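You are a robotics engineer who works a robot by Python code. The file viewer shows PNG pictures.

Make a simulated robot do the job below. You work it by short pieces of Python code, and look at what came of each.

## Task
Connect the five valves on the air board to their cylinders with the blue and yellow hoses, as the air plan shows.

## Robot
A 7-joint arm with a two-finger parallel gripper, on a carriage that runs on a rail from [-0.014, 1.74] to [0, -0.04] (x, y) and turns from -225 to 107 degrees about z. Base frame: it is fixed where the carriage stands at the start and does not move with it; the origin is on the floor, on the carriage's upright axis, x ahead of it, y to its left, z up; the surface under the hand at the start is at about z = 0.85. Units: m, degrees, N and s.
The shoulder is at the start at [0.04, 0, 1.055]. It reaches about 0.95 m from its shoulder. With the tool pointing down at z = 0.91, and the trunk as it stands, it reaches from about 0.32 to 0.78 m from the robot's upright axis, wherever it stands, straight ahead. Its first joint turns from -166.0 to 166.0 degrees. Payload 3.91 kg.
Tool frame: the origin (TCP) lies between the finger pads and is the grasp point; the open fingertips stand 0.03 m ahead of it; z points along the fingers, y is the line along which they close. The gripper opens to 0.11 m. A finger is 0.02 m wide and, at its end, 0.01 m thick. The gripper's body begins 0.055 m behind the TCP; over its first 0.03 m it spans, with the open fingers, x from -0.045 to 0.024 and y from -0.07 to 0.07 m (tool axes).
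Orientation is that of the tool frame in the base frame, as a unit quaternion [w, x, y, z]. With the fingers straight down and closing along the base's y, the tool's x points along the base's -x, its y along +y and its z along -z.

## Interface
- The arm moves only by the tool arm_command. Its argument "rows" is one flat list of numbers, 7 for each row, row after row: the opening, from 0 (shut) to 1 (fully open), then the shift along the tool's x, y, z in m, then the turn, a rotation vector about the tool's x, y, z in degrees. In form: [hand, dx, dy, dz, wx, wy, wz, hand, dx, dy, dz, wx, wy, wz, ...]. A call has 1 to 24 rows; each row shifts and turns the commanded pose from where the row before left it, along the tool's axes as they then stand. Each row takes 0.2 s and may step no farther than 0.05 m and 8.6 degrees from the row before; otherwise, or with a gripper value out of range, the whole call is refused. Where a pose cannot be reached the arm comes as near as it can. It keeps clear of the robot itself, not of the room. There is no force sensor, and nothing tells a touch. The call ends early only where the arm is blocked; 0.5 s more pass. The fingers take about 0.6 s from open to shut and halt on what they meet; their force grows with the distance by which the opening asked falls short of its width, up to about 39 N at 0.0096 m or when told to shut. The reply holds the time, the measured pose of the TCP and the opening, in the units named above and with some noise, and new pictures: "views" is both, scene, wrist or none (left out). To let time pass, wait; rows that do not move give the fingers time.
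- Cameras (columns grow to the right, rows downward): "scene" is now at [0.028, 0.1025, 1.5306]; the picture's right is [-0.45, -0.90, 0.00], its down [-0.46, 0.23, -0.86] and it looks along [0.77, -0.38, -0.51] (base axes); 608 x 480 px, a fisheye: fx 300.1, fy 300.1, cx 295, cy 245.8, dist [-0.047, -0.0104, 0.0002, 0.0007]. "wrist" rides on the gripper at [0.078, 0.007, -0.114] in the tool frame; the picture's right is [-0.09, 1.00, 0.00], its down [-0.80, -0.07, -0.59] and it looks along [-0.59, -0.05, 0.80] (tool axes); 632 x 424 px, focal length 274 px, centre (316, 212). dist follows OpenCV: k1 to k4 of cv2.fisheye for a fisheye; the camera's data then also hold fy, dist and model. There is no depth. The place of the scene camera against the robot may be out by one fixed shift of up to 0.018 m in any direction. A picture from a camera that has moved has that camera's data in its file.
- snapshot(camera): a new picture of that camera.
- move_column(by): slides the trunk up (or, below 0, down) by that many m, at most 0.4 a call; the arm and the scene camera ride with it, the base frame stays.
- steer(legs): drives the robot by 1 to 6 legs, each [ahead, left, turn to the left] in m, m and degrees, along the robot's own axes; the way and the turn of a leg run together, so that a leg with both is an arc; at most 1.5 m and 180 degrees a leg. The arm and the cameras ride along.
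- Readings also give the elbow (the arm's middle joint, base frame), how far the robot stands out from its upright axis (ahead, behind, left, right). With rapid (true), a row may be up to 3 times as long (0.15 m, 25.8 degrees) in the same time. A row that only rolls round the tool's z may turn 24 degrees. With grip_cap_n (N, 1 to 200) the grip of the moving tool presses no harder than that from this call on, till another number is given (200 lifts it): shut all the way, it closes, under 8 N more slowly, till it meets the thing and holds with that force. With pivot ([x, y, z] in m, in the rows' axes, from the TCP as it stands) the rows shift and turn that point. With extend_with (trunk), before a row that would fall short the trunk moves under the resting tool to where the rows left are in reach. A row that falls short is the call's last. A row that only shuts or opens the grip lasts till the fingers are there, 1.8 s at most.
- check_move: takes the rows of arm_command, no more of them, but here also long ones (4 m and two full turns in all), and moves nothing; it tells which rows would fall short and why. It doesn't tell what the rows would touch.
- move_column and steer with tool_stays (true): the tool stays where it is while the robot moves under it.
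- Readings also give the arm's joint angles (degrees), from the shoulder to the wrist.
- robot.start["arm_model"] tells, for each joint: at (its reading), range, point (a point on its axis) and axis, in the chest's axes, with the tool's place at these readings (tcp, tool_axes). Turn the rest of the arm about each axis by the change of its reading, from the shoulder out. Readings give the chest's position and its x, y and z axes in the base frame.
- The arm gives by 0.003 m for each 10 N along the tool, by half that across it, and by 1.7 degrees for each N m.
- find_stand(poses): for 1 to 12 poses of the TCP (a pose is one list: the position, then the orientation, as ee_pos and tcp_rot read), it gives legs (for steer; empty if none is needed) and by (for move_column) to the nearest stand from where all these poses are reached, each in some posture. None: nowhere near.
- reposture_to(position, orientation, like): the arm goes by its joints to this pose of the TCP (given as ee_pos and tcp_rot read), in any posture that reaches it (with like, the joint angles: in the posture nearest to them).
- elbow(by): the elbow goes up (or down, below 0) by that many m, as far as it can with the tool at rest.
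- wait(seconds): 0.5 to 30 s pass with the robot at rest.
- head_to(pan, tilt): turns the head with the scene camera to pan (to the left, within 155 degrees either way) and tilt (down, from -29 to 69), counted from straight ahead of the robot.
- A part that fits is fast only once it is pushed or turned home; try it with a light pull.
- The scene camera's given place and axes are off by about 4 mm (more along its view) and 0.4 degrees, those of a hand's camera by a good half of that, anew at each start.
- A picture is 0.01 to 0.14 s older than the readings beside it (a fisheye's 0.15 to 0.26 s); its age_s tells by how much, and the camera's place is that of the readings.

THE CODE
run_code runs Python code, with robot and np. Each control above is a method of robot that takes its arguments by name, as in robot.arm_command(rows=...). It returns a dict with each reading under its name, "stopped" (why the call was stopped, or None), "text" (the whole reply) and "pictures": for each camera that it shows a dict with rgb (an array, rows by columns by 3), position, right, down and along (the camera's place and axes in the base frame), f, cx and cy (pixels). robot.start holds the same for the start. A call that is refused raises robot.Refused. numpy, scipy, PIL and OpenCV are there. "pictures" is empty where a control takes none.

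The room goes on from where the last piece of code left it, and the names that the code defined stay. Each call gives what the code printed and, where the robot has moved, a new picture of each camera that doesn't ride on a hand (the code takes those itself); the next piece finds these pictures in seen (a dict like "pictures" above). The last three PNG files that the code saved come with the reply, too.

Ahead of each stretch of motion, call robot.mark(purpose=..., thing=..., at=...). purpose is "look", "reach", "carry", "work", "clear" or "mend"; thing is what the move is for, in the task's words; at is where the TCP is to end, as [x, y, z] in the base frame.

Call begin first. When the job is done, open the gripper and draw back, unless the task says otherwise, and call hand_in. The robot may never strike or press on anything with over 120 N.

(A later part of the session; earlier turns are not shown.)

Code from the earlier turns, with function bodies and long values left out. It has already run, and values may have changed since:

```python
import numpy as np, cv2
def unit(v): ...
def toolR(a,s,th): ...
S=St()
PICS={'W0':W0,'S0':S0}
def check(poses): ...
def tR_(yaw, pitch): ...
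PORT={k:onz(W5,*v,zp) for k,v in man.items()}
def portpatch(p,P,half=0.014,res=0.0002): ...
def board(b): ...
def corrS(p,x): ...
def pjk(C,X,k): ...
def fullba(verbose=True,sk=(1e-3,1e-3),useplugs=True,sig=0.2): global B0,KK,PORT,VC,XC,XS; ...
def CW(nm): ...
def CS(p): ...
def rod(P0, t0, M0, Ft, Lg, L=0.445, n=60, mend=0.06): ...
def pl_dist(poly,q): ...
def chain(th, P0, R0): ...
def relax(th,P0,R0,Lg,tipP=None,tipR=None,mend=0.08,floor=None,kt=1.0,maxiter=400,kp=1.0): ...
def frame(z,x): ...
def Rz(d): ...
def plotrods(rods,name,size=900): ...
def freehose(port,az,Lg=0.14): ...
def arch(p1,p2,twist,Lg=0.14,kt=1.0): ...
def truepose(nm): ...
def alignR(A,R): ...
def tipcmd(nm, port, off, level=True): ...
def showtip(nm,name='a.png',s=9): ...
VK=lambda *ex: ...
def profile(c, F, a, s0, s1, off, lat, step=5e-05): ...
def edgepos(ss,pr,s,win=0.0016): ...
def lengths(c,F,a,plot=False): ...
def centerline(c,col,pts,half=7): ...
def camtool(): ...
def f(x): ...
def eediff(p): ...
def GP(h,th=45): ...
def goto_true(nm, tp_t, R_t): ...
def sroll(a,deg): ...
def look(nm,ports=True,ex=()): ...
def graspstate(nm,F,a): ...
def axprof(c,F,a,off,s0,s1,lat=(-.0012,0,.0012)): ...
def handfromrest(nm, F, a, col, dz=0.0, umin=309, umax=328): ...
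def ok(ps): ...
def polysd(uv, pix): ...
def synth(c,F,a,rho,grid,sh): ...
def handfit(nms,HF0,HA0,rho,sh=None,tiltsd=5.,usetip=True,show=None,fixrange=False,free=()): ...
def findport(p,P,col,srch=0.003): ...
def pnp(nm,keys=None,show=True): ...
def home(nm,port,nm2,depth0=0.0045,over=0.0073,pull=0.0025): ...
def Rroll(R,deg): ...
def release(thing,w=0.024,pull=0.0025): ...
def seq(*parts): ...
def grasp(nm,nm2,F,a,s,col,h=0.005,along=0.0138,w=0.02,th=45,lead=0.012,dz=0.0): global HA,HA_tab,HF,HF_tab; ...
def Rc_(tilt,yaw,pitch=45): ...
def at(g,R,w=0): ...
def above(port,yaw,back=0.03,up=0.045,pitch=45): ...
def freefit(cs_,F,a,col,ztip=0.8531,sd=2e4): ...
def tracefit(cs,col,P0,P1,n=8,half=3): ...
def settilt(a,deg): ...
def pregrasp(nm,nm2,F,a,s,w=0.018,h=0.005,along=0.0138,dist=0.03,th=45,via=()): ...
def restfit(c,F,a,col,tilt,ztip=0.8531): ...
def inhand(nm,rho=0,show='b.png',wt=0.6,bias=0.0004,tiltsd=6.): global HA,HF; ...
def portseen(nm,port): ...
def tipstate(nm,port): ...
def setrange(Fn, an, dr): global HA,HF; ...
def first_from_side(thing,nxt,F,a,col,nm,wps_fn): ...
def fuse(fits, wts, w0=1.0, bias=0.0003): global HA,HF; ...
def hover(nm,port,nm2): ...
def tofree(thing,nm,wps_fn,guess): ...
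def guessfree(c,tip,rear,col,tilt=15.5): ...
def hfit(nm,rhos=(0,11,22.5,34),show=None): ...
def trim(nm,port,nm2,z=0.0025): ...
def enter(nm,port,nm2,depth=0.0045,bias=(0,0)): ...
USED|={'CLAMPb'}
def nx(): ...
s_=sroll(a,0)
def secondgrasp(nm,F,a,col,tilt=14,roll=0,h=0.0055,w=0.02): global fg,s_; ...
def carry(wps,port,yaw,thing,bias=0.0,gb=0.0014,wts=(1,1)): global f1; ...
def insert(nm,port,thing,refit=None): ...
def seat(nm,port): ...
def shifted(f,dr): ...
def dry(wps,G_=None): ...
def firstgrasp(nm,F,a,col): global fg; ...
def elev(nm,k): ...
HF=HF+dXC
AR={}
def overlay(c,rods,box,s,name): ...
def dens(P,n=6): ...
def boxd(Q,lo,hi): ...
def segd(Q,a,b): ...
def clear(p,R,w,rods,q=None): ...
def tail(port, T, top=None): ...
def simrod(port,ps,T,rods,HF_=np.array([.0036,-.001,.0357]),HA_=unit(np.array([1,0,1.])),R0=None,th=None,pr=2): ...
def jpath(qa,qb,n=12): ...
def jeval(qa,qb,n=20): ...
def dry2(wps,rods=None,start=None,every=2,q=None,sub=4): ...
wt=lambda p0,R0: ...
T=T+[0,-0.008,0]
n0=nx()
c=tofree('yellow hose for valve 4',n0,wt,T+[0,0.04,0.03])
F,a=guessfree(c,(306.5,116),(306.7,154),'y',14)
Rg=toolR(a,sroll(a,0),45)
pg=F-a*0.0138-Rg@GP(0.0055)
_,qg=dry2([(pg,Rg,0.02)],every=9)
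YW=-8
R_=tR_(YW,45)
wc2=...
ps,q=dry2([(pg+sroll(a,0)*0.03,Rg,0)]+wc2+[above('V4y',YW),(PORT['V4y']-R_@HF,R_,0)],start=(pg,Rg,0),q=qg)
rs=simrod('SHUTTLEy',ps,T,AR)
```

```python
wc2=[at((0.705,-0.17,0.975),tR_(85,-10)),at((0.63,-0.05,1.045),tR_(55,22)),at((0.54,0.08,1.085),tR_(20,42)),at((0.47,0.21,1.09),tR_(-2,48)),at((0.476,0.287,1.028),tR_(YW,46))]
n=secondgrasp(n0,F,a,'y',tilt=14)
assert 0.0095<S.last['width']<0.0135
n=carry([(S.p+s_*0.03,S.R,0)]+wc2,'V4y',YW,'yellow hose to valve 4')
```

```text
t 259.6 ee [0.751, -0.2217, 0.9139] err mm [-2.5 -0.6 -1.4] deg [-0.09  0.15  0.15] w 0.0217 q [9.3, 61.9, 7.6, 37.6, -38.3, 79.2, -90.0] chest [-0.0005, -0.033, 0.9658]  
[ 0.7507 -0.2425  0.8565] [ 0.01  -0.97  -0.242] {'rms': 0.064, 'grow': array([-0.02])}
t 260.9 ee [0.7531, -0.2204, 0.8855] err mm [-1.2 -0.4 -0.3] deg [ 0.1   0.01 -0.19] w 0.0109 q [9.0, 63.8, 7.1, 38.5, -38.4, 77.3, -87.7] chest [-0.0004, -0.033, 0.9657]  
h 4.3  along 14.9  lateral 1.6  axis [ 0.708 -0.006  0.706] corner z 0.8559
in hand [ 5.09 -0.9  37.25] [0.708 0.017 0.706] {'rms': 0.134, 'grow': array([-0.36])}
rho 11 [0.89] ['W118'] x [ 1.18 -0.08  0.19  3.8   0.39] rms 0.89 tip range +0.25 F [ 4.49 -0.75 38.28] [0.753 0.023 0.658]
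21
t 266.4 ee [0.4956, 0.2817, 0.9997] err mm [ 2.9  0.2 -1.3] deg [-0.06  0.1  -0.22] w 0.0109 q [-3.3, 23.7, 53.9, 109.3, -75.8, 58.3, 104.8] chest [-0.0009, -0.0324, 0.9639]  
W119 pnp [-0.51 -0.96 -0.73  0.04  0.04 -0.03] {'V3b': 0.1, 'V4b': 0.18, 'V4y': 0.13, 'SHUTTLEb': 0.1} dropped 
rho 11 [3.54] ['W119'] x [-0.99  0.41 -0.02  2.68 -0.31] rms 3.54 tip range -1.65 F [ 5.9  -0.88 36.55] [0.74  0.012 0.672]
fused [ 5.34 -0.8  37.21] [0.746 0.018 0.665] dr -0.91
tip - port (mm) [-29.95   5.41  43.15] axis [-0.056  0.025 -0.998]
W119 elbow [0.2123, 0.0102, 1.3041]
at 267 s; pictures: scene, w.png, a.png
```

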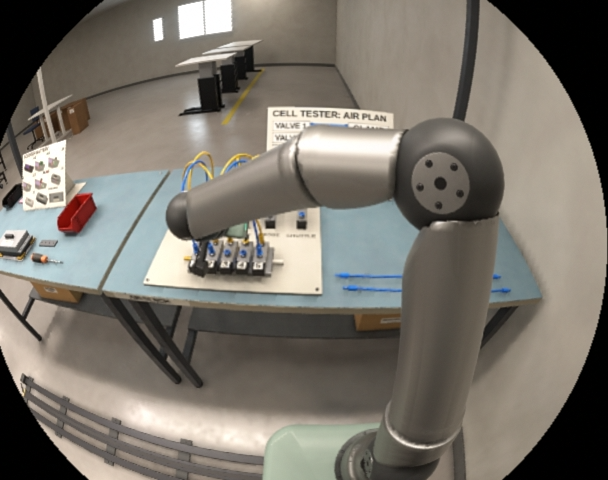

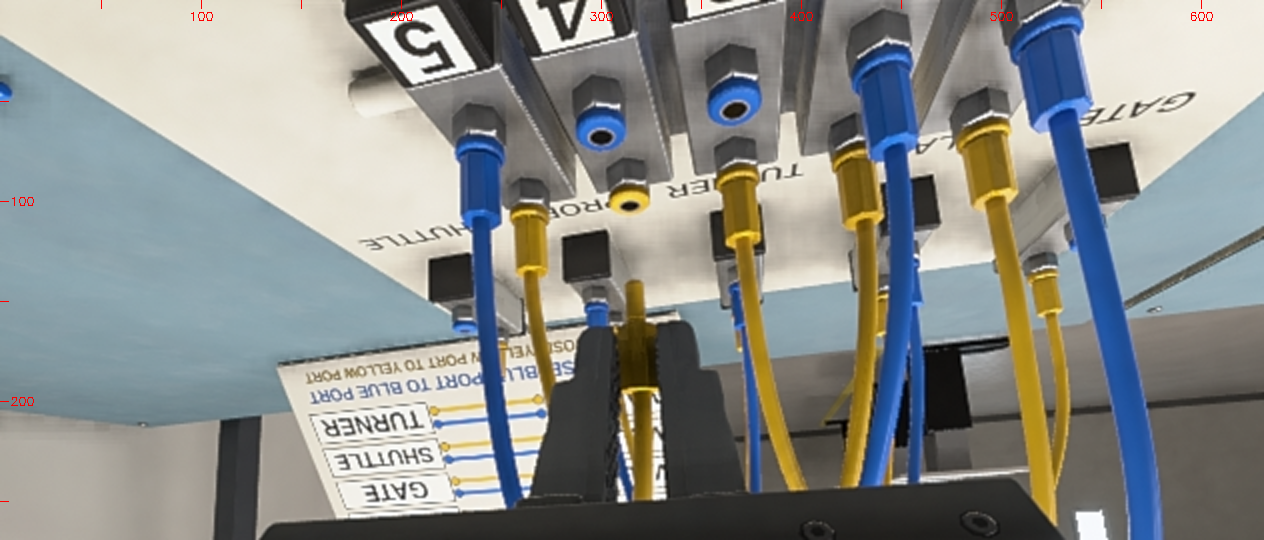

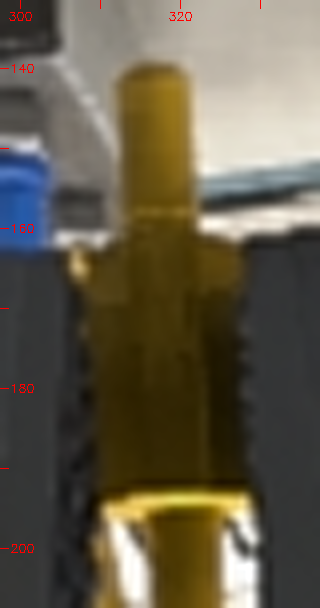

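```python
n=insert(n,'V4y','yellow hose into valve 4'); print(n,USED)
```

```text
tip - port (mm) [-29.95   5.41  43.15] axis [-0.056  0.025 -0.998]
t 267.6 ee [0.5197, 0.2779, 0.9615] err mm [-0.5  0.7 -0.4] deg [ 0.16 -0.13 -0.25] w 0.0109 q [-6.7, 28.6, 48.6, 110.1, -85.9, 58.1, 111.9] chest [-0.001, -0.0324, 0.9639]  
W120 pnp [-0.23 -0.43 -0.03  0.01  0.    0.01] {'GATEb': 0.01, 'V3b': 0.11, 'V4b': 0.15, 'V4y': 0.05} dropped 
tip - port (mm) [-1.72 -0.27  8.24] axis [ 0.006  0.004 -1.   ]
tip - port (mm) [-1.72 -0.27  8.24] axis [ 0.006  0.004 -1.   ]
t 268.0 ee [0.5219, 0.2764, 0.9565] err mm [ 0.  -1.   0.3] deg [ 0.23  0.07 -0.11] w 0.0109 q [-7.0, 29.3, 48.2, 110.0, -86.7, 58.0, 112.5] chest [-0.0008, -0.0324, 0.9639]  
W121 pnp [ 0.25 -0.46  0.56  0.   -0.07 -0.02] {'GATEb': 0.05, 'V3b': 0.02, 'V4b': 0.13, 'V4y': 0.24} dropped 
tip - port (mm) [ 1.04 -0.23  2.69] axis [ 0.004  0.004 -1.   ]
tip - port (mm) [ 1.04 -0.23  2.69] axis [ 0.004  0.004 -1.   ]
tip - port (mm) [ 1.04 -0.23  2.69] axis [ 0.004  0.004 -1.   ]
t 268.9 ee [0.5213, 0.2775, 0.9506] err mm [ 0.5 -0.2  1.6] deg [ 0.19 -0.54 -0.1 ] w 0.0109 q [-7.6, 29.8, 47.6, 110.6, -88.0, 58.1, 114.1] chest [-0.0009, -0.0325, 0.964]  
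W122 pnp [ 0.56 -0.25  0.17 -0.   -0.01  0.04] {'GATEb': 0.02, 'V3b': 0.08, 'V4b': 0.16} dropped 
tip - port (mm) [ 0.45  0.18 -3.24] axis [ 0.012  0.004 -1.   ]
t 270.6 ee [0.5232, 0.2777, 0.9401] err mm [ 2.4  0.  -2.4] deg [-0.04 -0.01 -0.35] w 0.0109 q [-8.4, 30.7, 46.8, 110.7, -88.4, 58.2, 114.8] chest [-0.0005, -0.0324, 0.9635]  
W123 pnp [ 0.04 -0.47  0.44 -0.01 -0.07  0.04] {'GATEb': 0.04, 'V4b': 0.1} dropped {'V3b'}
tip - port (mm) [  1.98  -0.2  -14.3 ] axis [ 0.003  0.    -1.   ]
seat vs in-hand estimate: range -2.08 mm [ 0.69 -0.1  -1.98]
last W123 tab->true -2.24
W123 {'V1b', 'V3y', 'CLAMPb', 'CLAMPy', 'V4y', 'PROBEb', 'V5b', 'GATEy', 'V1y', 'PROBEy', 'TURNERy', 'TURNERb', 'V2y', 'V2b', 'V5y', 'SHUTTLEy'}
at 271 s; pictures: scene, b.png, a.png
```

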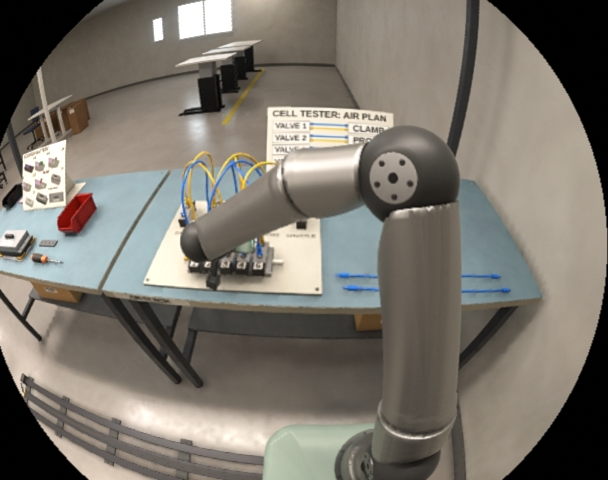

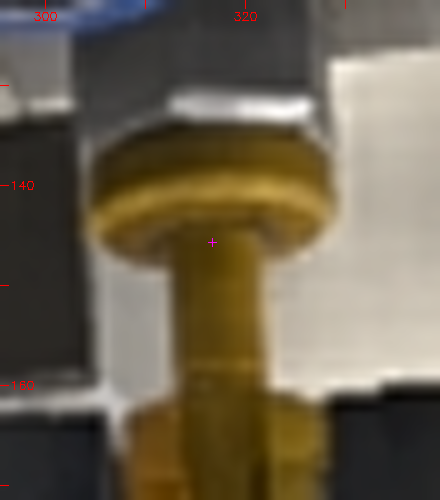

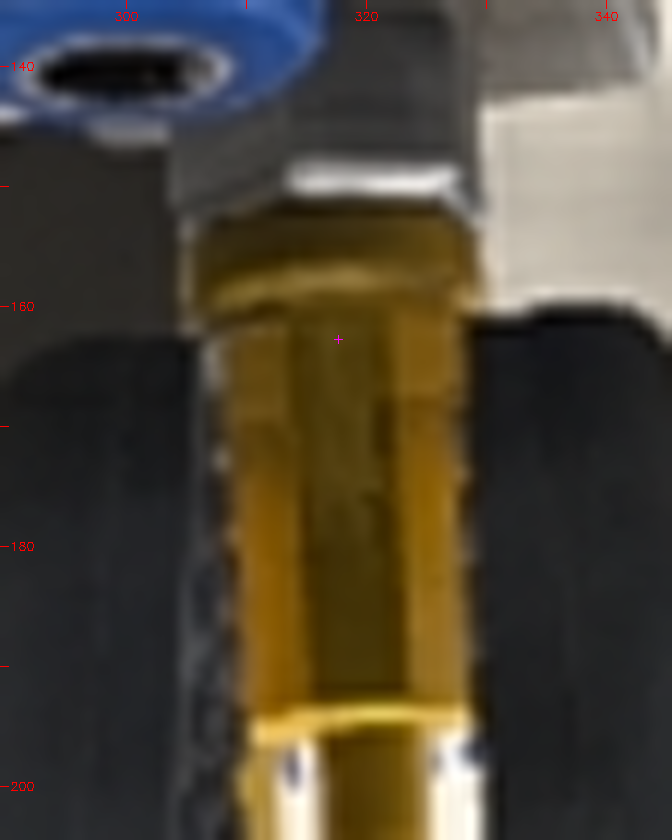

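```python
AR['A4y']=arch('SHUTTLEy','V4y',170)
for k in ('A5b','A5y'):
    P=AR[k].copy(); P[:,1]+=0.02*np.clip((P[:,2]-0.93)/0.18,0,1)**1.5; AR[k]=P
F=np.array([0.490,0.037,0.8563]); a=unit(np.array([-0.014,1,0])); R=toolR(a,(0,0,1),45); tgt=F-a*0.0138-R@GP(0.005); p0,R0=S.p.copy(),S.R.copy()
wf=lambda p0,R0,R:[(p0+[-0.062,0.008,0.04],R0,0.022),(np.array([.432,.20,1.0]),Rc_(10,-18),0.022),(np.array([.455,.085,0.995]),Rc_(42,-48),0.022),(np.array([.482,.015,.96]),Rc_(74,-78),0.021)]
ps,q=dry2(wf(p0,R0,R)+[(tgt+[0,0,0.033]-a*0.01,R,0.021)]); check(ps)
for yaw in (0,10,20,30):
    R_=tR_(yaw,45); print(yaw,clear(PORT['SHUTTLEb']-R_@HF,R_,0.024,AR),clear(*above('SHUTTLEb',yaw),AR))
wc=[at((0.54,0.035,0.95),Rc_(58,-65)),at((0.60,0.06,0.985),Rc_(25,-20)),at((0.63,0.10,0.98),Rc_(6,8))]
R_=tR_(18,45)
ps2,q2=dry2([(tgt+[0,0,0.03],R,0)]+wc+[above('SHUTTLEb',18),(PORT['SHUTTLEb']-[0,0,.007]-R_@HF,R_,0)],start=(tgt,R,0),q=q)
```

```text
1 [0.467 0.281 0.977] [ -8.  22.  51. 115. -80.  59. 114.] 0.0 [(17, 'A5b', 'fing'), (43, 'A2b', 'body')]
3 [0.437 0.209 0.997] [  4.   6.  52. 125. -64.  43. 114.] 0.0 [(32, 'A5b', 'fing'), (71, 'A5y', 'fing')]
5 [0.44  0.161 0.999] [ 11.  -1.  47. 127. -45.  33. 105.] 0.0 [(64, 'A5b', 'fing'), (92, 'A5y', 'fing')]
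7 [0.448 0.119 0.997] [ 14.  -4.  38. 128. -22.  28.  90.] 0.0 [(93, 'A5b', 'body'), (115, 'A5y', 'fing')]
9 [0.457 0.082 0.991] [ 15.  -3.  30. 126.   3.  29.  73.] 0.0 [(128, 'A5b', 'body'), (141, 'A5y', 'fing')]
11 [0.467 0.054 0.981] [ 19.   2.  25. 123.  20.  37.  61.] 0.0 [(155, 'A5b', 'fing'), (162, 'A5y', 'fing')]
13 [0.477 0.029 0.967] [ 24.   8.  22. 119.  31.  46.  57.] 0.0 [(178, 'A5b', 'fing'), (183, 'A5y', 'fing')]
15 [0.486 0.008 0.941] [ 28.  17.  21. 115.  37.  55.  54.] 0.0 [(196, 'A5b', 'fing'), (199, 'A5y', 'fing')]
17 [ 0.491 -0.001  0.912] [ 31.  26.  21. 112.  40.  62.  52.] 0.0 [(206, 'A5b', 'fing'), (208, 'A5y', 'fing')]
18 every row is in reach
0 [(35, 'A2b', 'body'), (36, 'A5y', 'body')] [(19, 'A4y', 'body'), (37, 'A5y', 'body')]
10 [(37, 'A4y', 'fing'), (47, 'A5y', 'body')] [(35, 'A4y', 'body'), (54, 'A5y', 'body')]
20 [(35, 'A4y', 'fing'), (58, 'A2b', 'fing')] [(49, 'A4y', 'body'), (74, 'A5y', 'body')]
30 [(32, 'A4y', 'fing'), (60, 'A2b', 'fing')] [(63, 'A4y', 'body'), (88, 'A2b', 'fing')]
1 [0.499 0.014 0.923] [ 28.  22.  21. 113.  38.  56.  54.] 0.0 [(191, 'A5b', 'fing'), (193, 'A5y', 'fing')]
3 [0.515 0.024 0.95 ] [ 22.  16.  20. 112.  29.  48.  58.] 0.0 [(175, 'A4y', 'cam'), (182, 'A5y', 'fing')]
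5 [0.531 0.034 0.972] [ 16.  12.  20. 113.  18.  39.  62.] 0.0 [(152, 'A4y', 'cam'), (152, 'A5b', 'cam')]
7 [0.546 0.044 0.984] [ 12.  10.  19. 113.   7.  32.  62.] 0.0 [(131, 'A5b', 'cam'), (139, 'A4y', 'body')]
9 [0.56  0.052 0.992] [  9.   9.  19. 115.  -4.  24.  59.] 0.0 [(122, 'A5b', 'cam'), (123, 'A4y', 'body')]
11 [0.575 0.06  0.998] [  5.   9.  17. 116. -16.  16.  58.] 0.0 [(113, 'A4y', 'body'), (120, 'A5b', 'cam')]
13 [0.589 0.073 0.998] [  2.  11.  15. 116. -26.  11.  52.] 0.0 [(93, 'A4y', 'body'), (108, 'A5y', 'body')]
15 [0.603 0.09  0.995] [  5.  13.  20. 114. -31.   8.  41.] 0.0 [(72, 'A4y', 'body'), (93, 'A5y', 'body')]
17 [0.622 0.122 0.986] [  9.  19.  28. 110. -35.  10.  28.] 0.0 [(50, 'A4y', 'body'), (70, 'A5y', 'body')]
19 [0.648 0.132 0.926] [ -5.  26.  11. 108. -39.   2.  34.] 0.0 [(37, 'A4y', 'fing'), (57, 'A5y', 'body')]
at 271 s; pictures: scene
```

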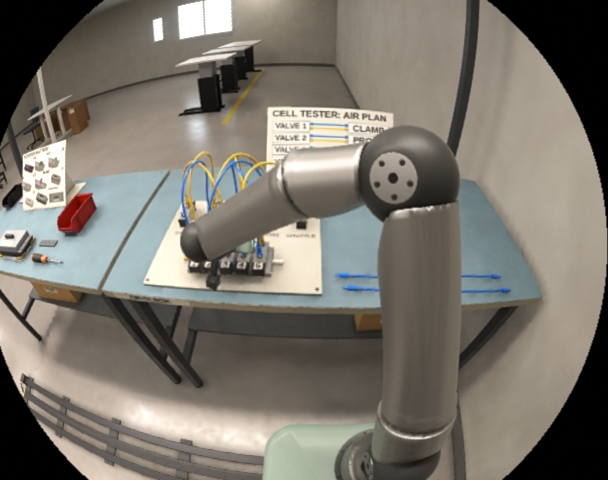

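```python
n0=nx(); F,a=first_from_side('yellow hose in valve 4','blue hose for valve 4',F,a,'b',n0,wf); print(n0)
R=toolR(a,(0,0,1),45); tgt=F-a*0.0138-R@GP(0.005)
for yw in (5,15):
    wc=[at((0.54,0.035,0.95),Rc_(58,-65)),at((0.60,0.07,0.985),Rc_(25,-25)),at((0.63,0.112,0.98),Rc_(6,yw-8))]; R_=tR_(yw,45)
    ps2,q2=dry2([(tgt,R,0),(tgt+[0,0,0.03],R,0)]+wc+[above('SHUTTLEb',yw),(PORT['SHUTTLEb']-[0,0,.007]-R_@HF,R_,0)],every=3)
```

```text
19
t 271.3 ee [0.5204, 0.281, 0.9409] err mm [-0.4  3.3  0.9] deg [-0.04  0.09 -0.35] w 0.0237 q [-8.6, 30.9, 46.8, 110.5, -88.2, 58.4, 114.7] chest [-0.0009, -0.0324, 0.9639]  
t 275.2 ee [0.4912, -0.0002, 0.9121] err mm [0.2 1.1 0.6] deg [ 0.33 -0.14 -0.25] w 0.0219 q [33.7, 26.3, 23.7, 112.5, 39.7, 60.6, 52.7] chest [-0.001, -0.0324, 0.9637]  
[0.4911 0.0369 0.8563] [-0.014  1.    -0.   ] {'rms': 0.17, 'grow': array([-0.13])}
W124
2 [0.503 0.016 0.928] [ 29.  22.  24. 112.  35.  54.  55.] 0.0 [(190, 'A5b', 'fing'), (190, 'A5y', 'fing')]
5 [0.526 0.031 0.965] [ 21.  13.  23. 112.  21.  42.  63.] 0.0 [(158, 'A4y', 'cam'), (162, 'A5b', 'cam')]
8 [0.549 0.049 0.986] [ 12.  11.  22. 113.   2.  32.  67.] 0.0 [(123, 'A5b', 'cam'), (131, 'A4y', 'body')]
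11 [0.571 0.067 0.997] [  4.  10.  18. 114. -21.  23.  71.] 0.0 [(104, 'A4y', 'body'), (104, 'A5b', 'cam')]
14 [0.594 0.093 0.998] [ -5.  13.  12. 113. -44.  17.  74.] 0.0 [(68, 'A4y', 'body'), (83, 'A5y', 'body')]
17 [0.621 0.133 0.985] [-10.  18.  11. 109. -57.  16.  65.] 0.0 [(30, 'A4y', 'body'), (45, 'A5y', 'body')]
19 [0.647 0.137 0.926] [-20.  26.  -1. 107. -72.  10.  82.] 0.0 [(39, 'A4y', 'fing'), (39, 'A5y', 'body')]
2 [0.504 0.016 0.93 ] [ 29.  21.  24. 112.  35.  53.  56.] 0.0 [(189, 'A5b', 'fing'), (190, 'A5y', 'fing')]
5 [0.528 0.033 0.968] [ 20.  13.  23. 112.  19.  41.  63.] 0.0 [(154, 'A4y', 'cam'), (158, 'A5b', 'cam')]
8 [0.552 0.052 0.987] [ 11.  11.  21. 113.  -1.  30.  67.] 0.0 [(119, 'A5b', 'cam'), (126, 'A4y', 'body')]
11 [0.575 0.071 0.998] [  2.  10.  17. 114. -25.  21.  71.] 0.0 [(100, 'A4y', 'body'), (103, 'A5b', 'cam')]
14 [0.595 0.093 0.997] [  0.  13.  16. 114. -39.  13.  61.] 0.0 [(71, 'A4y', 'body'), (87, 'A5y', 'body')]
17 [0.621 0.125 0.987] [  6.  18.  25. 110. -44.  11.  41.] 0.0 [(45, 'A4y', 'body'), (64, 'A5y', 'body')]
19 [0.648 0.133 0.926] [-11.  26.   5. 108. -52.   3.  51.] 0.0 [(38, 'A4y', 'fing'), (53, 'A5y', 'body')]
at 275 s; pictures: scene, w.png
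```

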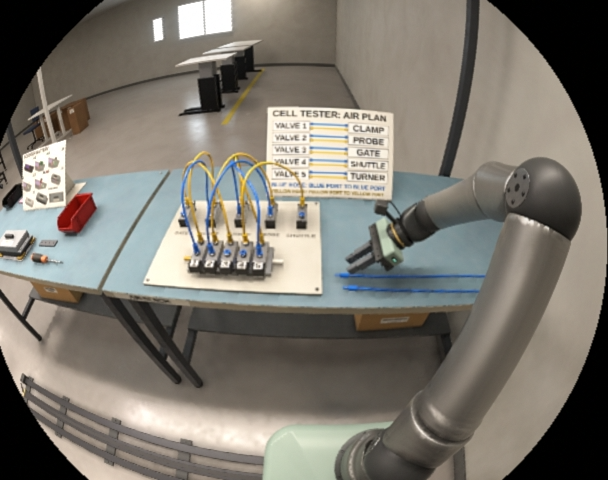

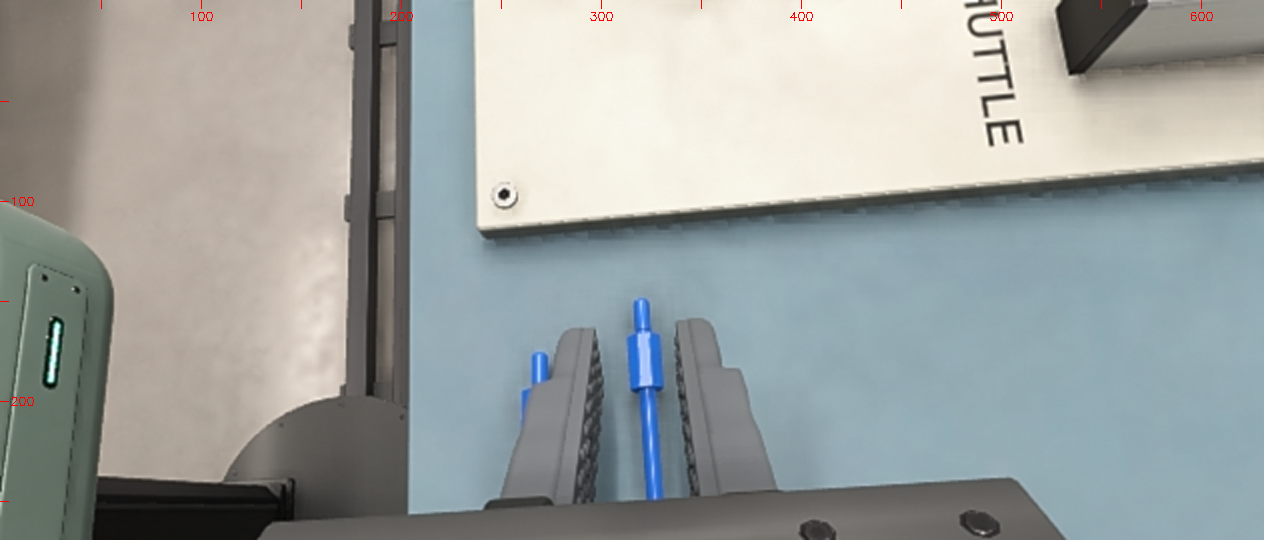

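```python
yw=5; wc=[at((0.54,0.035,0.95),Rc_(58,-65)),at((0.60,0.07,0.985),Rc_(25,-25)),at((0.63,0.112,0.98),Rc_(6,yw-8))]
n=firstgrasp(n0,F,a,'b')
n=carry([(S.p+[0,0,0.03],S.R,0)]+wc,'SHUTTLEb',yw,'blue hose to the SHUTTLE cylinder',bias=-0.0003,gb=0.0014)
```

```text
t 276.9 ee [0.4911, 0.009, 0.8787] err mm [-0.7  0.4  0.1] deg [-0.01 -0.27 -0.07] w 0.0107 q [32.2, 29.8, 23.7, 113.8, 40.0, 56.1, 50.5] chest [-0.0009, -0.0324, 0.9636]  
h 5.2  along 14.3  lateral 0.9  axis [0.712 0.004 0.702] corner z 0.8511
in hand [ 4.94 -1.07 35.97] [ 0.712 -0.001  0.703] {'rms': 0.285, 'grow': array([-0.51])}
rho 0 [1.49] ['W125'] x [-0.03 -0.45  0.02  1.38  0.17] rms 1.49 tip range -0.36 F [ 4.54 -1.05 35.74] [0.728 0.002 0.685]
18
t 281.0 ee [0.6178, 0.1353, 0.9917] err mm [-0.3  0.3 -0.1] deg [0.15 0.15 0.03] w 0.0107 q [-10.3, 17.1, 10.9, 109.0, -53.9, 16.5, 61.8] chest [-0.0009, -0.0326, 0.9636]  
W126 pnp [ 0.19 -1.21 -0.48  0.09  0.01  0.01] {'SHUTTLEb': 0.08} dropped 
rho 11 [3.19] ['W126'] x [-0.75 -0.78  0.65  0.18  0.69] rms 3.19 tip range -0.82 F [ 4.58 -0.39 34.94] [0.714 0.01  0.701]
fused [ 4.82 -0.7  34.85] [0.721 0.006 0.693] dr -1.19
tip - port (mm) [-31.96  -0.06  46.25] axis [-0.021  0.008 -1.   ]
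W126 elbow [0.1861, 0.0024, 1.3161]
at 281 s; pictures: scene, w.png, a.png
```

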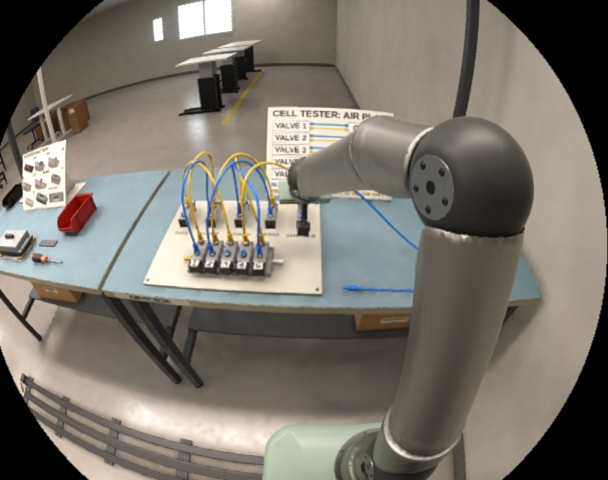

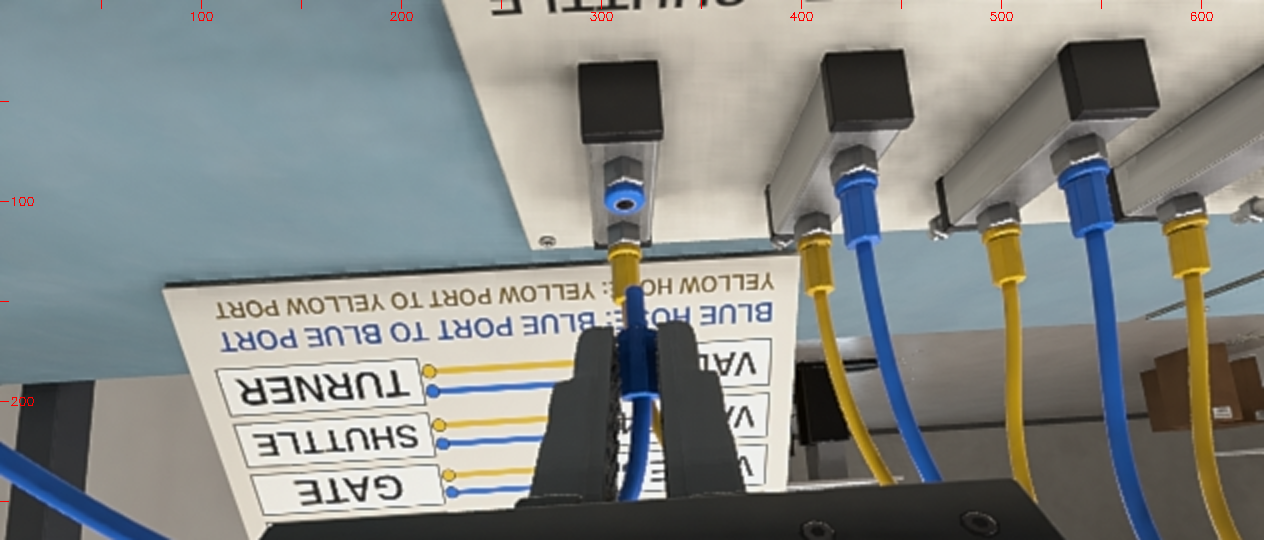

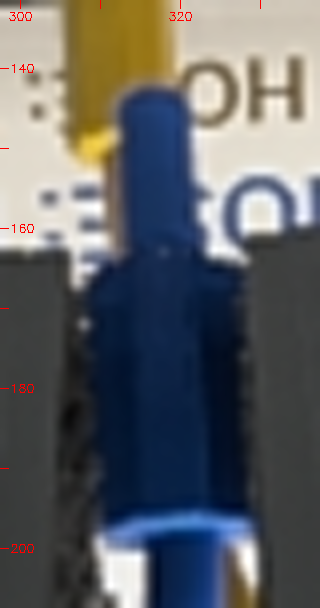

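```python
HF=HF+[0,-0.00015,0]
n=insert(n,'SHUTTLEb','blue hose into the SHUTTLE cylinder'); print(n,USED)
```

```text
tip - port (mm) [-31.95  -0.21  46.25] axis [-0.021  0.008 -1.   ]
t 282.5 ee [0.6493, 0.1363, 0.9492] err mm [ 0.1  0.8 -1.4] deg [0.23 0.01 0.11] w 0.0107 q [-17.8, 23.9, 0.9, 106.6, -68.4, 11.1, 77.1] chest [0.0004, -0.0301, 0.965]  
W127 pnp [-0.43 -0.39 -0.11  0.02 -0.02 -0.01] {'SHUTTLEb': 0.04} dropped 
tip - port (mm) [ 0.44 -0.88  5.71] axis [ 0.001  0.001 -1.   ]
tip - port (mm) [ 0.44 -0.88  5.71] axis [ 0.001  0.001 -1.   ]
tip - port (mm) [ 0.44 -0.88  5.71] axis [ 0.001  0.001 -1.   ]
t 283.5 ee [0.648, 0.1373, 0.9406] err mm [-0.8  0.9  0.2] deg [ 0.23 -0.25 -0.15] w 0.0107 q [-21.6, 24.8, -3.6, 107.1, -73.0, 9.2, 83.0] chest [0.0004, -0.0301, 0.965]  
W128 no ports
tip - port (mm) [-0.38 -0.45 -3.32] axis [ 0.007  0.003 -1.   ]
t 285.4 ee [0.6491, 0.1377, 0.931] err mm [ 0.3  1.3 -2.9] deg [ 0.06  0.15 -0.09] w 0.0107 q [-22.3, 25.7, -4.3, 107.2, -75.9, 9.0, 86.2] chest [0.0007, -0.0302, 0.9645]  
W129 no ports
tip - port (mm) [  0.34   0.29 -12.91] axis [ 0. -0. -1.]
seat vs in-hand estimate: range -0.16 mm [ 0.68 -0.26  0.15]
last W129 tab->true -1.11
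W129 {'V1b', 'V3y', 'CLAMPb', 'CLAMPy', 'V4y', 'PROBEb', 'V5b', 'GATEy', 'V1y', 'PROBEy', 'TURNERy', 'TURNERb', 'V2y', 'V2b', 'SHUTTLEb', 'V5y', 'SHUTTLEy'}
at 285 s; pictures: scene, b.png, a.png
```

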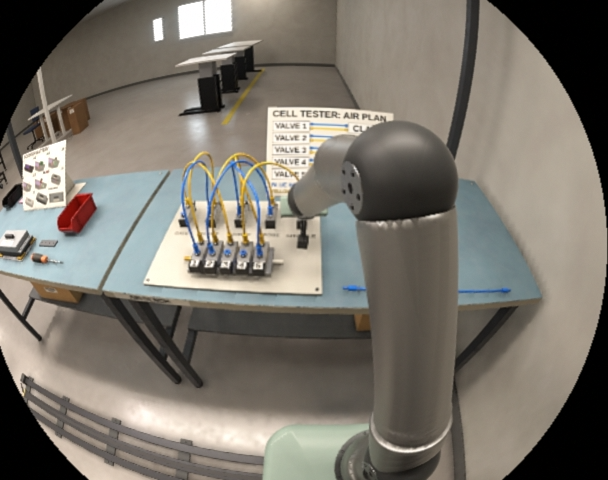

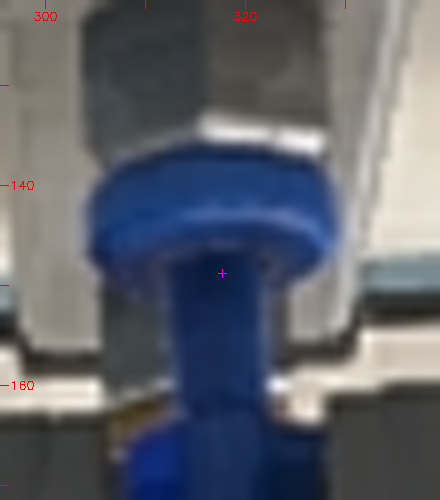

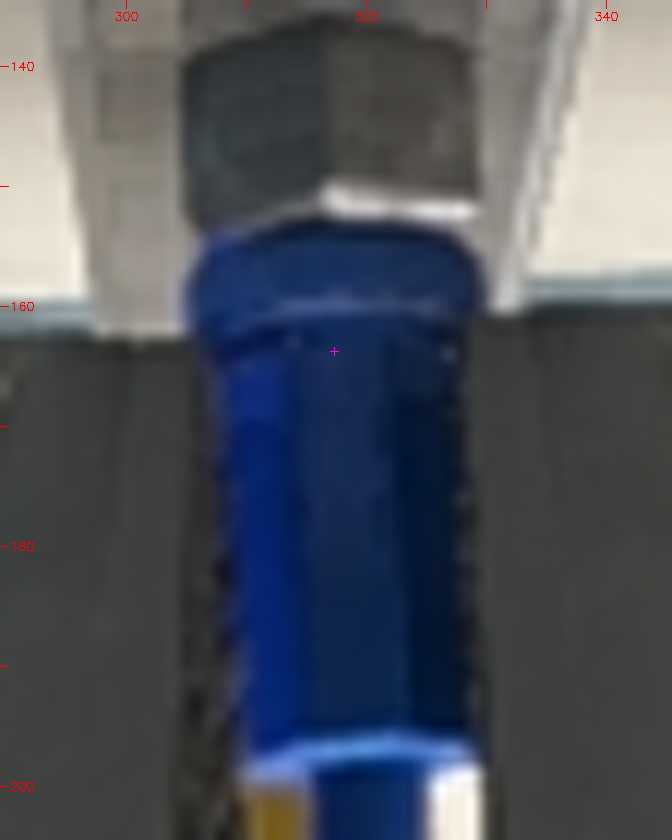

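```python
T=np.array([0.59,-0.25,0.856]); TL=tail('SHUTTLEb',T); az=np.degrees(np.arctan2(*(PORT['SHUTTLEb']-T)[1::-1])); print(az)
p0,R0=S.p.copy(),S.R.copy()
wt=lambda p0,R0:[(p0+[-0.048,-0.008,0.045],tR_(6,42),0.024),(np.array([.555,.01,1.01]),tR_(32,14),0.024),(np.array([.565,-.10,1.015]),tR_(62,-12),0.024),(np.array([T[0]+0.012,T[1]+0.065,0.985]),tR_(az,-25),0.022)]
ps,q=dry2(wt(p0,R0),dict(AR,TL=TL[2:]),every=1); assert q[5]>40
n0=nx(); c=tofree('blue hose for valve 4',n0,wt,T+[0,0.04,0.03]); print(n0)
```

```text
78.3769291561939
0 [0.634 0.134 0.948] [-16.  22.   3. 109. -67.  12.  75.] 0.0 [(19, 'TL', 'body'), (42, 'A5y', 'body')]
1 [0.605 0.123 0.975] [ -1.  17.  19. 111. -49.  17.  53.] 0.0 [(35, 'TL', 'fing'), (46, 'A4y', 'body')]
2 [0.59  0.099 0.986] [ 16.  16.  35. 111. -31.  23.  27.] 0.0 [(51, 'TL', 'fing'), (67, 'A4y', 'body')]
3 [0.58  0.075 0.993] [ 27.  17.  43. 109. -20.  31.  10.] 0.0 [(54, 'TL', 'fing'), (88, 'A4y', 'body')]
4 [0.57  0.051 1.   ] [ 33.  18.  48. 106. -15.  39.  -3.] 0.0 [(54, 'TL', 'fing'), (110, 'A4y', 'body')]
5 [0.563 0.027 1.005] [ 37.  19.  50. 103. -13.  48. -12.] 0.0 [(53, 'TL', 'fing'), (132, 'A4y', 'body')]
6 [0.559 0.004 1.009] [ 39.  21.  51.  99. -14.  56. -19.] 0.0 [(50, 'TL', 'fing'), (153, 'A4y', 'body')]
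7 [ 0.558 -0.019  1.012] [ 39.  23.  50.  96. -17.  63. -25.] 0.0 [(46, 'TL', 'fing'), (172, 'A4y', 'body')]
8 [ 0.56  -0.04   1.013] [ 38.  26.  49.  92. -21.  69. -30.] 0.0 [(41, 'TL', 'fing'), (189, 'A4y', 'body')]
9 [ 0.562 -0.062  1.014] [ 37.  28.  49.  89. -25.  75. -36.] 0.0 [(40, 'TL', 'fing'), (206, 'A4y', 'body')]
10 [ 0.565 -0.084  1.014] [ 36.  30.  48.  86. -29.  79. -42.] 0.0 [(42, 'TL', 'fing'), (223, 'A4y', 'body')]
11 [ 0.57  -0.109  1.01 ] [ 35.  32.  46.  84. -34.  83. -48.] 0.0 [(45, 'TL', 'fing'), (234, 'A4y', 'wrist')]
12 [ 0.582 -0.138  1.002] [ 34.  34.  45.  82. -39.  84. -54.] 0.0 [(49, 'TL', 'fing'), (239, 'A4y', 'fore')]
13 [ 0.595 -0.169  0.991] [ 33.  37.  42.  80. -45.  83. -60.] 0.0 [(55, 'TL', 'fing'), (242, 'A4y', 'fore')]
14 [ 0.602 -0.185  0.985] [ 33.  38.  41.  79. -48.  83. -63.] 0.0 [(59, 'TL', 'fing'), (244, 'A4y', 'fore')]
17
t 286.1 ee [0.6484, 0.138, 0.9311] err mm [-0.4  1.6 -0.3] deg [ 0.06  0.15 -0.09] w 0.0241 q [-22.4, 25.6, -4.5, 107.4, -76.0, 8.9, 86.4] chest [0.0004, -0.0301, 0.9649]  
t 289.6 ee [0.5988, -0.1856, 0.9837] err mm [-3.2 -0.6 -1.3] deg [ 0.14  0.14 -0.05] w 0.0228 q [31.1, 36.7, 38.3, 79.6, -46.4, 81.6, -64.0] chest [0.0008, -0.0315, 0.9643]  
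W130
at 290 s; pictures: scene, w.png, a.png
```

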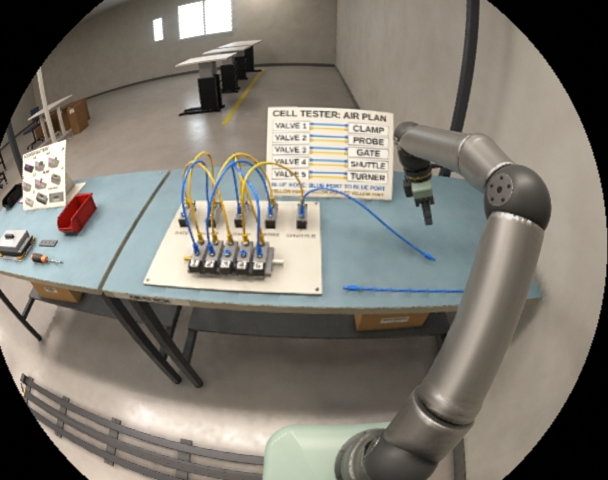

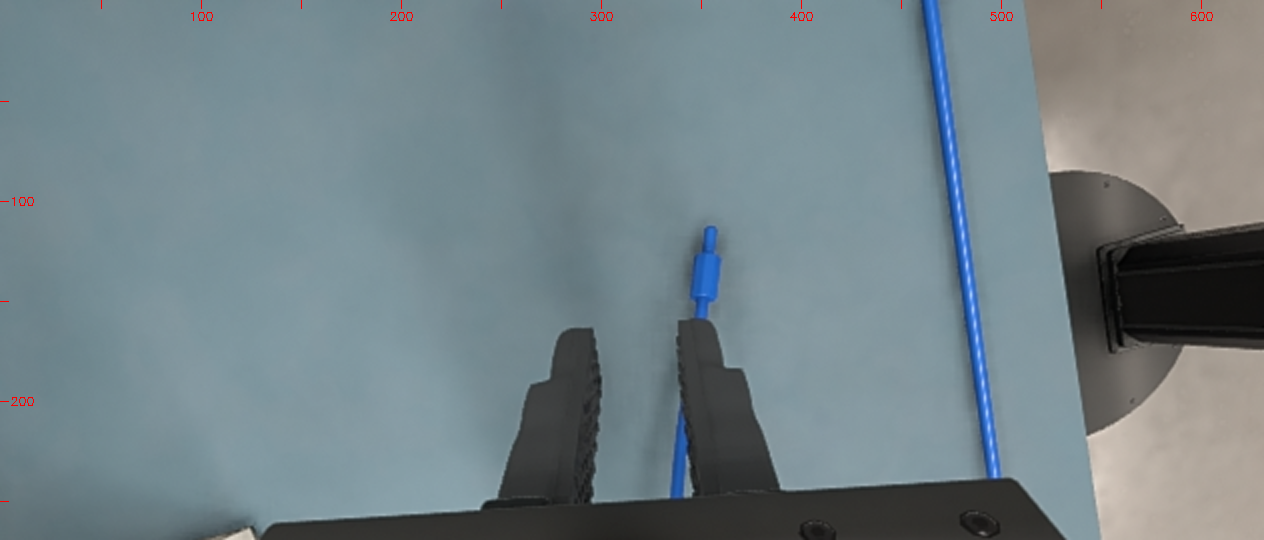

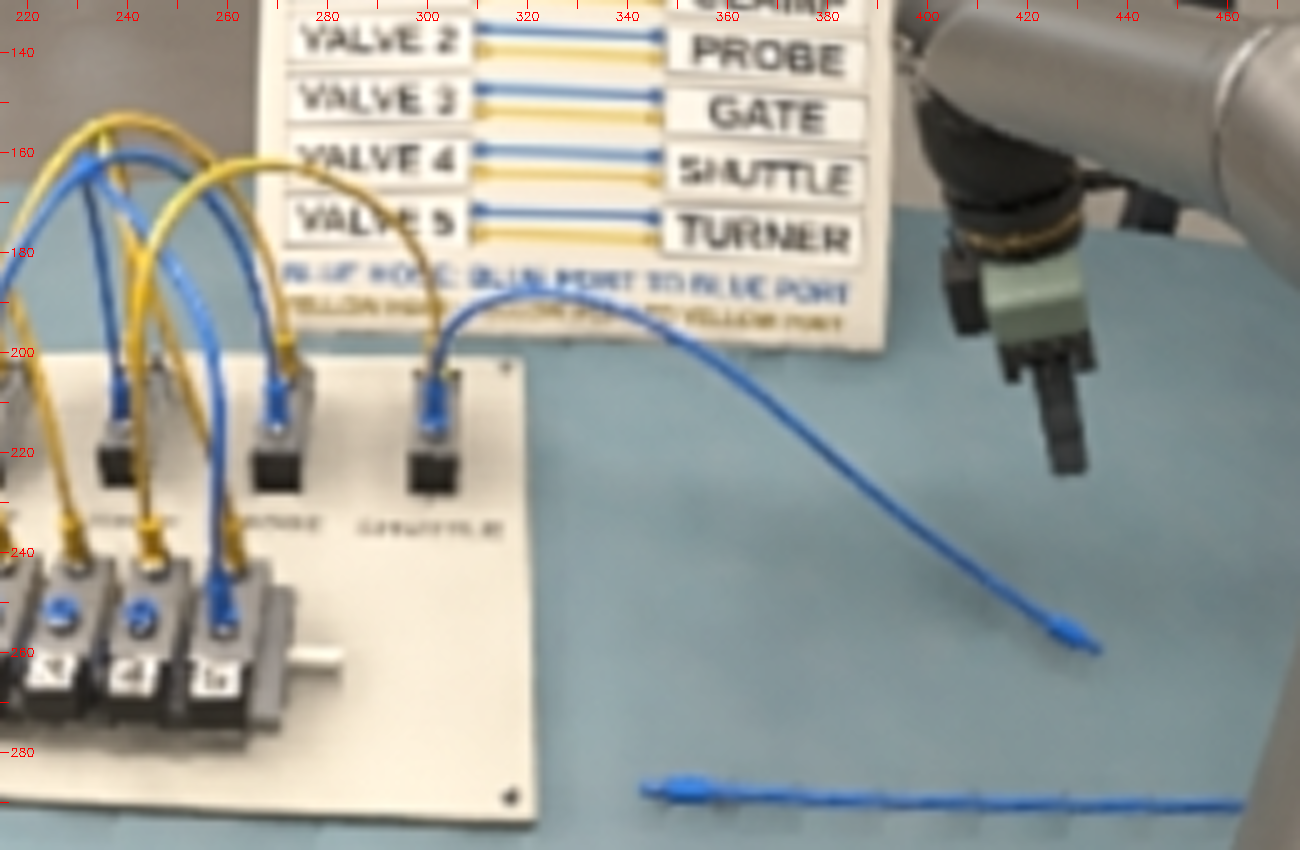

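```python
F,a=guessfree(c,(355,113),(351,150),'b',14)
Rg=toolR(a,sroll(a,0),45); pg=F-a*0.0138-Rg@GP(0.0055)
_,qg=dry2([(pg,Rg,0.02)],every=9)
YW=0
wc2=[at((0.555,-0.16,0.975),tR_(68,-10)),at((0.52,-0.04,1.04),tR_(45,18)),at((0.48,0.09,1.07),tR_(18,38)),at((0.452,0.21,1.07),tR_(2,45)),at((0.455,0.272,1.015),tR_(YW,45))]
R_=tR_(YW,45)
ps,q=dry2([(pg+sroll(a,0)*0.03,Rg,0)]+wc2+[above('V4b',YW),(PORT['V4b']-R_@HF,R_,0)],start=(pg,Rg,0),q=qg)
rs=simrod('SHUTTLEb',ps,F,AR)
```

```text
[ 0.5585 -0.2242  0.8565] [-0.373 -0.896 -0.242] {'rms': 0.147, 'grow': array([-0.39])}
3 [ 0.567 -0.204  0.884] [ 29.  41.  32.  89. -51.  76. -46.] 0.0 [(213, 'A4y', 'wrist'), (284, 'A2b', 'wrist')]
1 [ 0.561 -0.194  0.944] [ 34.  35.  37.  89. -44.  77. -53.] 0.0 [(254, 'A4y', 'wrist'), (323, 'A2b', 'wrist')]
3 [ 0.551 -0.153  1.002] [ 42.  28.  45.  89. -28.  75. -57.] 0.0 [(289, 'A4y', 'body'), (320, 'A5b', 'body')]
5 [ 0.532 -0.104  1.034] [ 48.  20.  49.  95. -13.  69. -53.] 0.0 [(272, 'A4y', 'body'), (286, 'A5b', 'body')]
7 [ 0.512 -0.053  1.058] [ 55.  10.  53. 103.   4.  60. -51.] 0.0 [(240, 'A4y', 'body'), (250, 'A5b', 'body')]
9 [0.489 0.007 1.073] [ 57.  -5.  53. 113.  25.  50. -50.] 0.0 [(206, 'A5b', 'body'), (207, 'A4y', 'body')]
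11 [0.465 0.074 1.084] [ 52. -19.  52. 122.  40.  41. -42.] 0.0 [(154, 'A5b', 'fing'), (165, 'A5y', 'fing')]
13 [0.443 0.156 1.085] [ 54. -35.  61. 124.  46.  37. -23.] 0.0 [(88, 'A5b', 'fing'), (113, 'A5y', 'fing')]
15 [0.431 0.235 1.062] [ 58. -48.  71. 120.  50.  38.  -6.] 0.0 [(48, 'A5b', 'fing'), (89, 'A5y', 'fing')]
17 [0.455 0.274 0.997] [ 66. -52.  84. 118.  57.  32.  -4.] 0.0 [(22, 'A5b', 'fing'), (57, 'A2b', 'fing')]
19 [0.484 0.274 0.939] [ 74. -51.  96. 119.  64.  24.  -9.] 0.0 [(18, 'A5b', 'fing'), (25, 'A2b', 'body')]
1 tip [ 0.55  -0.222  0.907] chord 0.38 top 1.046 grip (18, 'body') [(46, 'A4y', [-0.046, -0.0, 0.0]), (88, 'A2b', [0.001, -0.088, 0.0])]
3 tip [ 0.544 -0.171  0.96 ] chord 0.34 top 1.092 grip (23, 'body') [(46, 'A4y', [-0.046, -0.0, 0.0]), (88, 'A2b', [0.001, -0.088, 0.0])]
5 tip [ 0.529 -0.114  0.988] chord 0.30 top 1.123 grip (28, 'body') [(41, 'A4y', [-0.037, -0.017, -0.006]), (88, 'A2b', [0.001, -0.088, 0.004])]
7 tip [ 0.513 -0.054  1.012] chord 0.26 top 1.146 grip (34, 'body') [(33, 'A4y', [-0.024, -0.022, -0.006]), (87, 'A2b', [0.001, -0.087, 0.008])]
9 tip [0.497 0.01  1.028] chord 0.24 top 1.161 grip (38, 'fing') [(25, 'A4y', [-0.019, -0.017, -0.001]), (86, 'A2b', [0.004, -0.085, 0.012])]
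11 tip [0.48  0.078 1.04 ] chord 0.23 top 1.171 grip (39, 'fing') [(20, 'A4y', [-0.011, -0.016, -0.001]), (85, 'A2b', [0.007, -0.083, 0.016])]
13 tip [0.463 0.158 1.043] chord 0.24 top 1.171 grip (41, 'fing') [(17, 'A4y', [-0.01, -0.014, -0.002]), (83, 'A2b', [0.006, -0.081, 0.02])]
15 tip [0.453 0.234 1.021] chord 0.26 top 1.153 grip (41, 'fing') [(14, 'A4y', [-0.007, -0.012, 0.0]), (54, 'A5b', [-0.051, -0.012, 0.011])]
17 tip [0.476 0.273 0.956] chord 0.24 top 1.122 grip (37, 'fing') [(11, 'A4y', [-0.005, -0.009, 0.002]), (23, 'A5b', [-0.017, -0.005, 0.015])]
19 tip [0.505 0.273 0.899] chord 0.21 top 1.102 grip (27, 'body') [(5, 'A5b', [0.004, -0.0, -0.003]), (23, 'A4y', [-0.011, -0.02, 0.001])]
at 290 s; pictures: none, as the robot has not moved
```

```python
wc2=[at((0.56,-0.16,0.975),tR_(68,-10)),at((0.535,-0.04,1.035),tR_(45,18)),at((0.50,0.09,1.06),tR_(18,37)),at((0.458,0.21,1.06),tR_(2,44)),at((0.458,0.272,1.012),tR_(YW,45))]
n=secondgrasp(n0,F,a,'b',tilt=14)
assert 0.0095<S.last['width']<0.0135
n=carry([(S.p+s_*0.03,S.R,0)]+wc2,'V4b',YW,'blue hose to valve 4')
```

```text
t 290.8 ee [0.5682, -0.2017, 0.9149] err mm [-1.7  2.4 -2.1] deg [ 0.14  0.05 -0.01] w 0.0211 q [29.7, 39.3, 33.4, 87.5, -50.0, 79.4, -48.5] chest [0.0009, -0.0308, 0.9664]  
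[ 0.5584 -0.2255  0.8565] [-0.375 -0.895 -0.242] {'rms': 0.073, 'grow': array([-0.65])}
t 292.3 ee [0.5666, -0.2052, 0.8866] err mm [-2.8  2.1  0.5] deg [ 0.11 -0.16 -0.03] w 0.0108 q [29.4, 41.2, 32.1, 89.3, -51.3, 76.0, -46.3] chest [0.001, -0.0307, 0.9663]  
h 3.8  along 14.6  lateral -0.6  axis [0.71  0.002 0.704] corner z 0.8564
in hand [ 2.91 -1.   36.46] [ 0.71  -0.012  0.704] {'rms': 0.339, 'grow': array([-1.75])}
rho 11 [0.55] ['W132'] x [-0.73  0.1  -0.12  3.48  0.56] rms 0.55 tip range -1.58 F [ 3.34 -1.09 35.86] [ 0.751 -0.003  0.66 ]
18
t 297.6 ee [0.4512, 0.2745, 0.999] err mm [-0.   0.1  0.1] deg [ 0.26 -0.18 -0.02] w 0.0108 q [-2.1, 13.9, 52.6, 118.7, -73.3, 46.6, 102.7] chest [0.0002, -0.0315, 0.964]  
W133 pnp [ 0.28 -0.22 -0.2   0.02  0.02  0.01] {'V3b': 0.04, 'V4b': 0.03} dropped 
rho 11 [2.09] ['W133'] x [-0.5   0.32  0.16  2.82  0.35] rms 2.09 tip range -1.19 F [ 3.43 -0.82 36.17] [ 0.743 -0.006  0.669]
fused [ 3.44 -0.95 36.02] [ 0.747 -0.005  0.665] dr -1.36
tip - port (mm) [-32.12   1.05  45.75] axis [-0.052  0.001 -0.999]
W133 elbow [0.151, 0.0037, 1.3286]
at 298 s; pictures: scene, w.png, a.png
```

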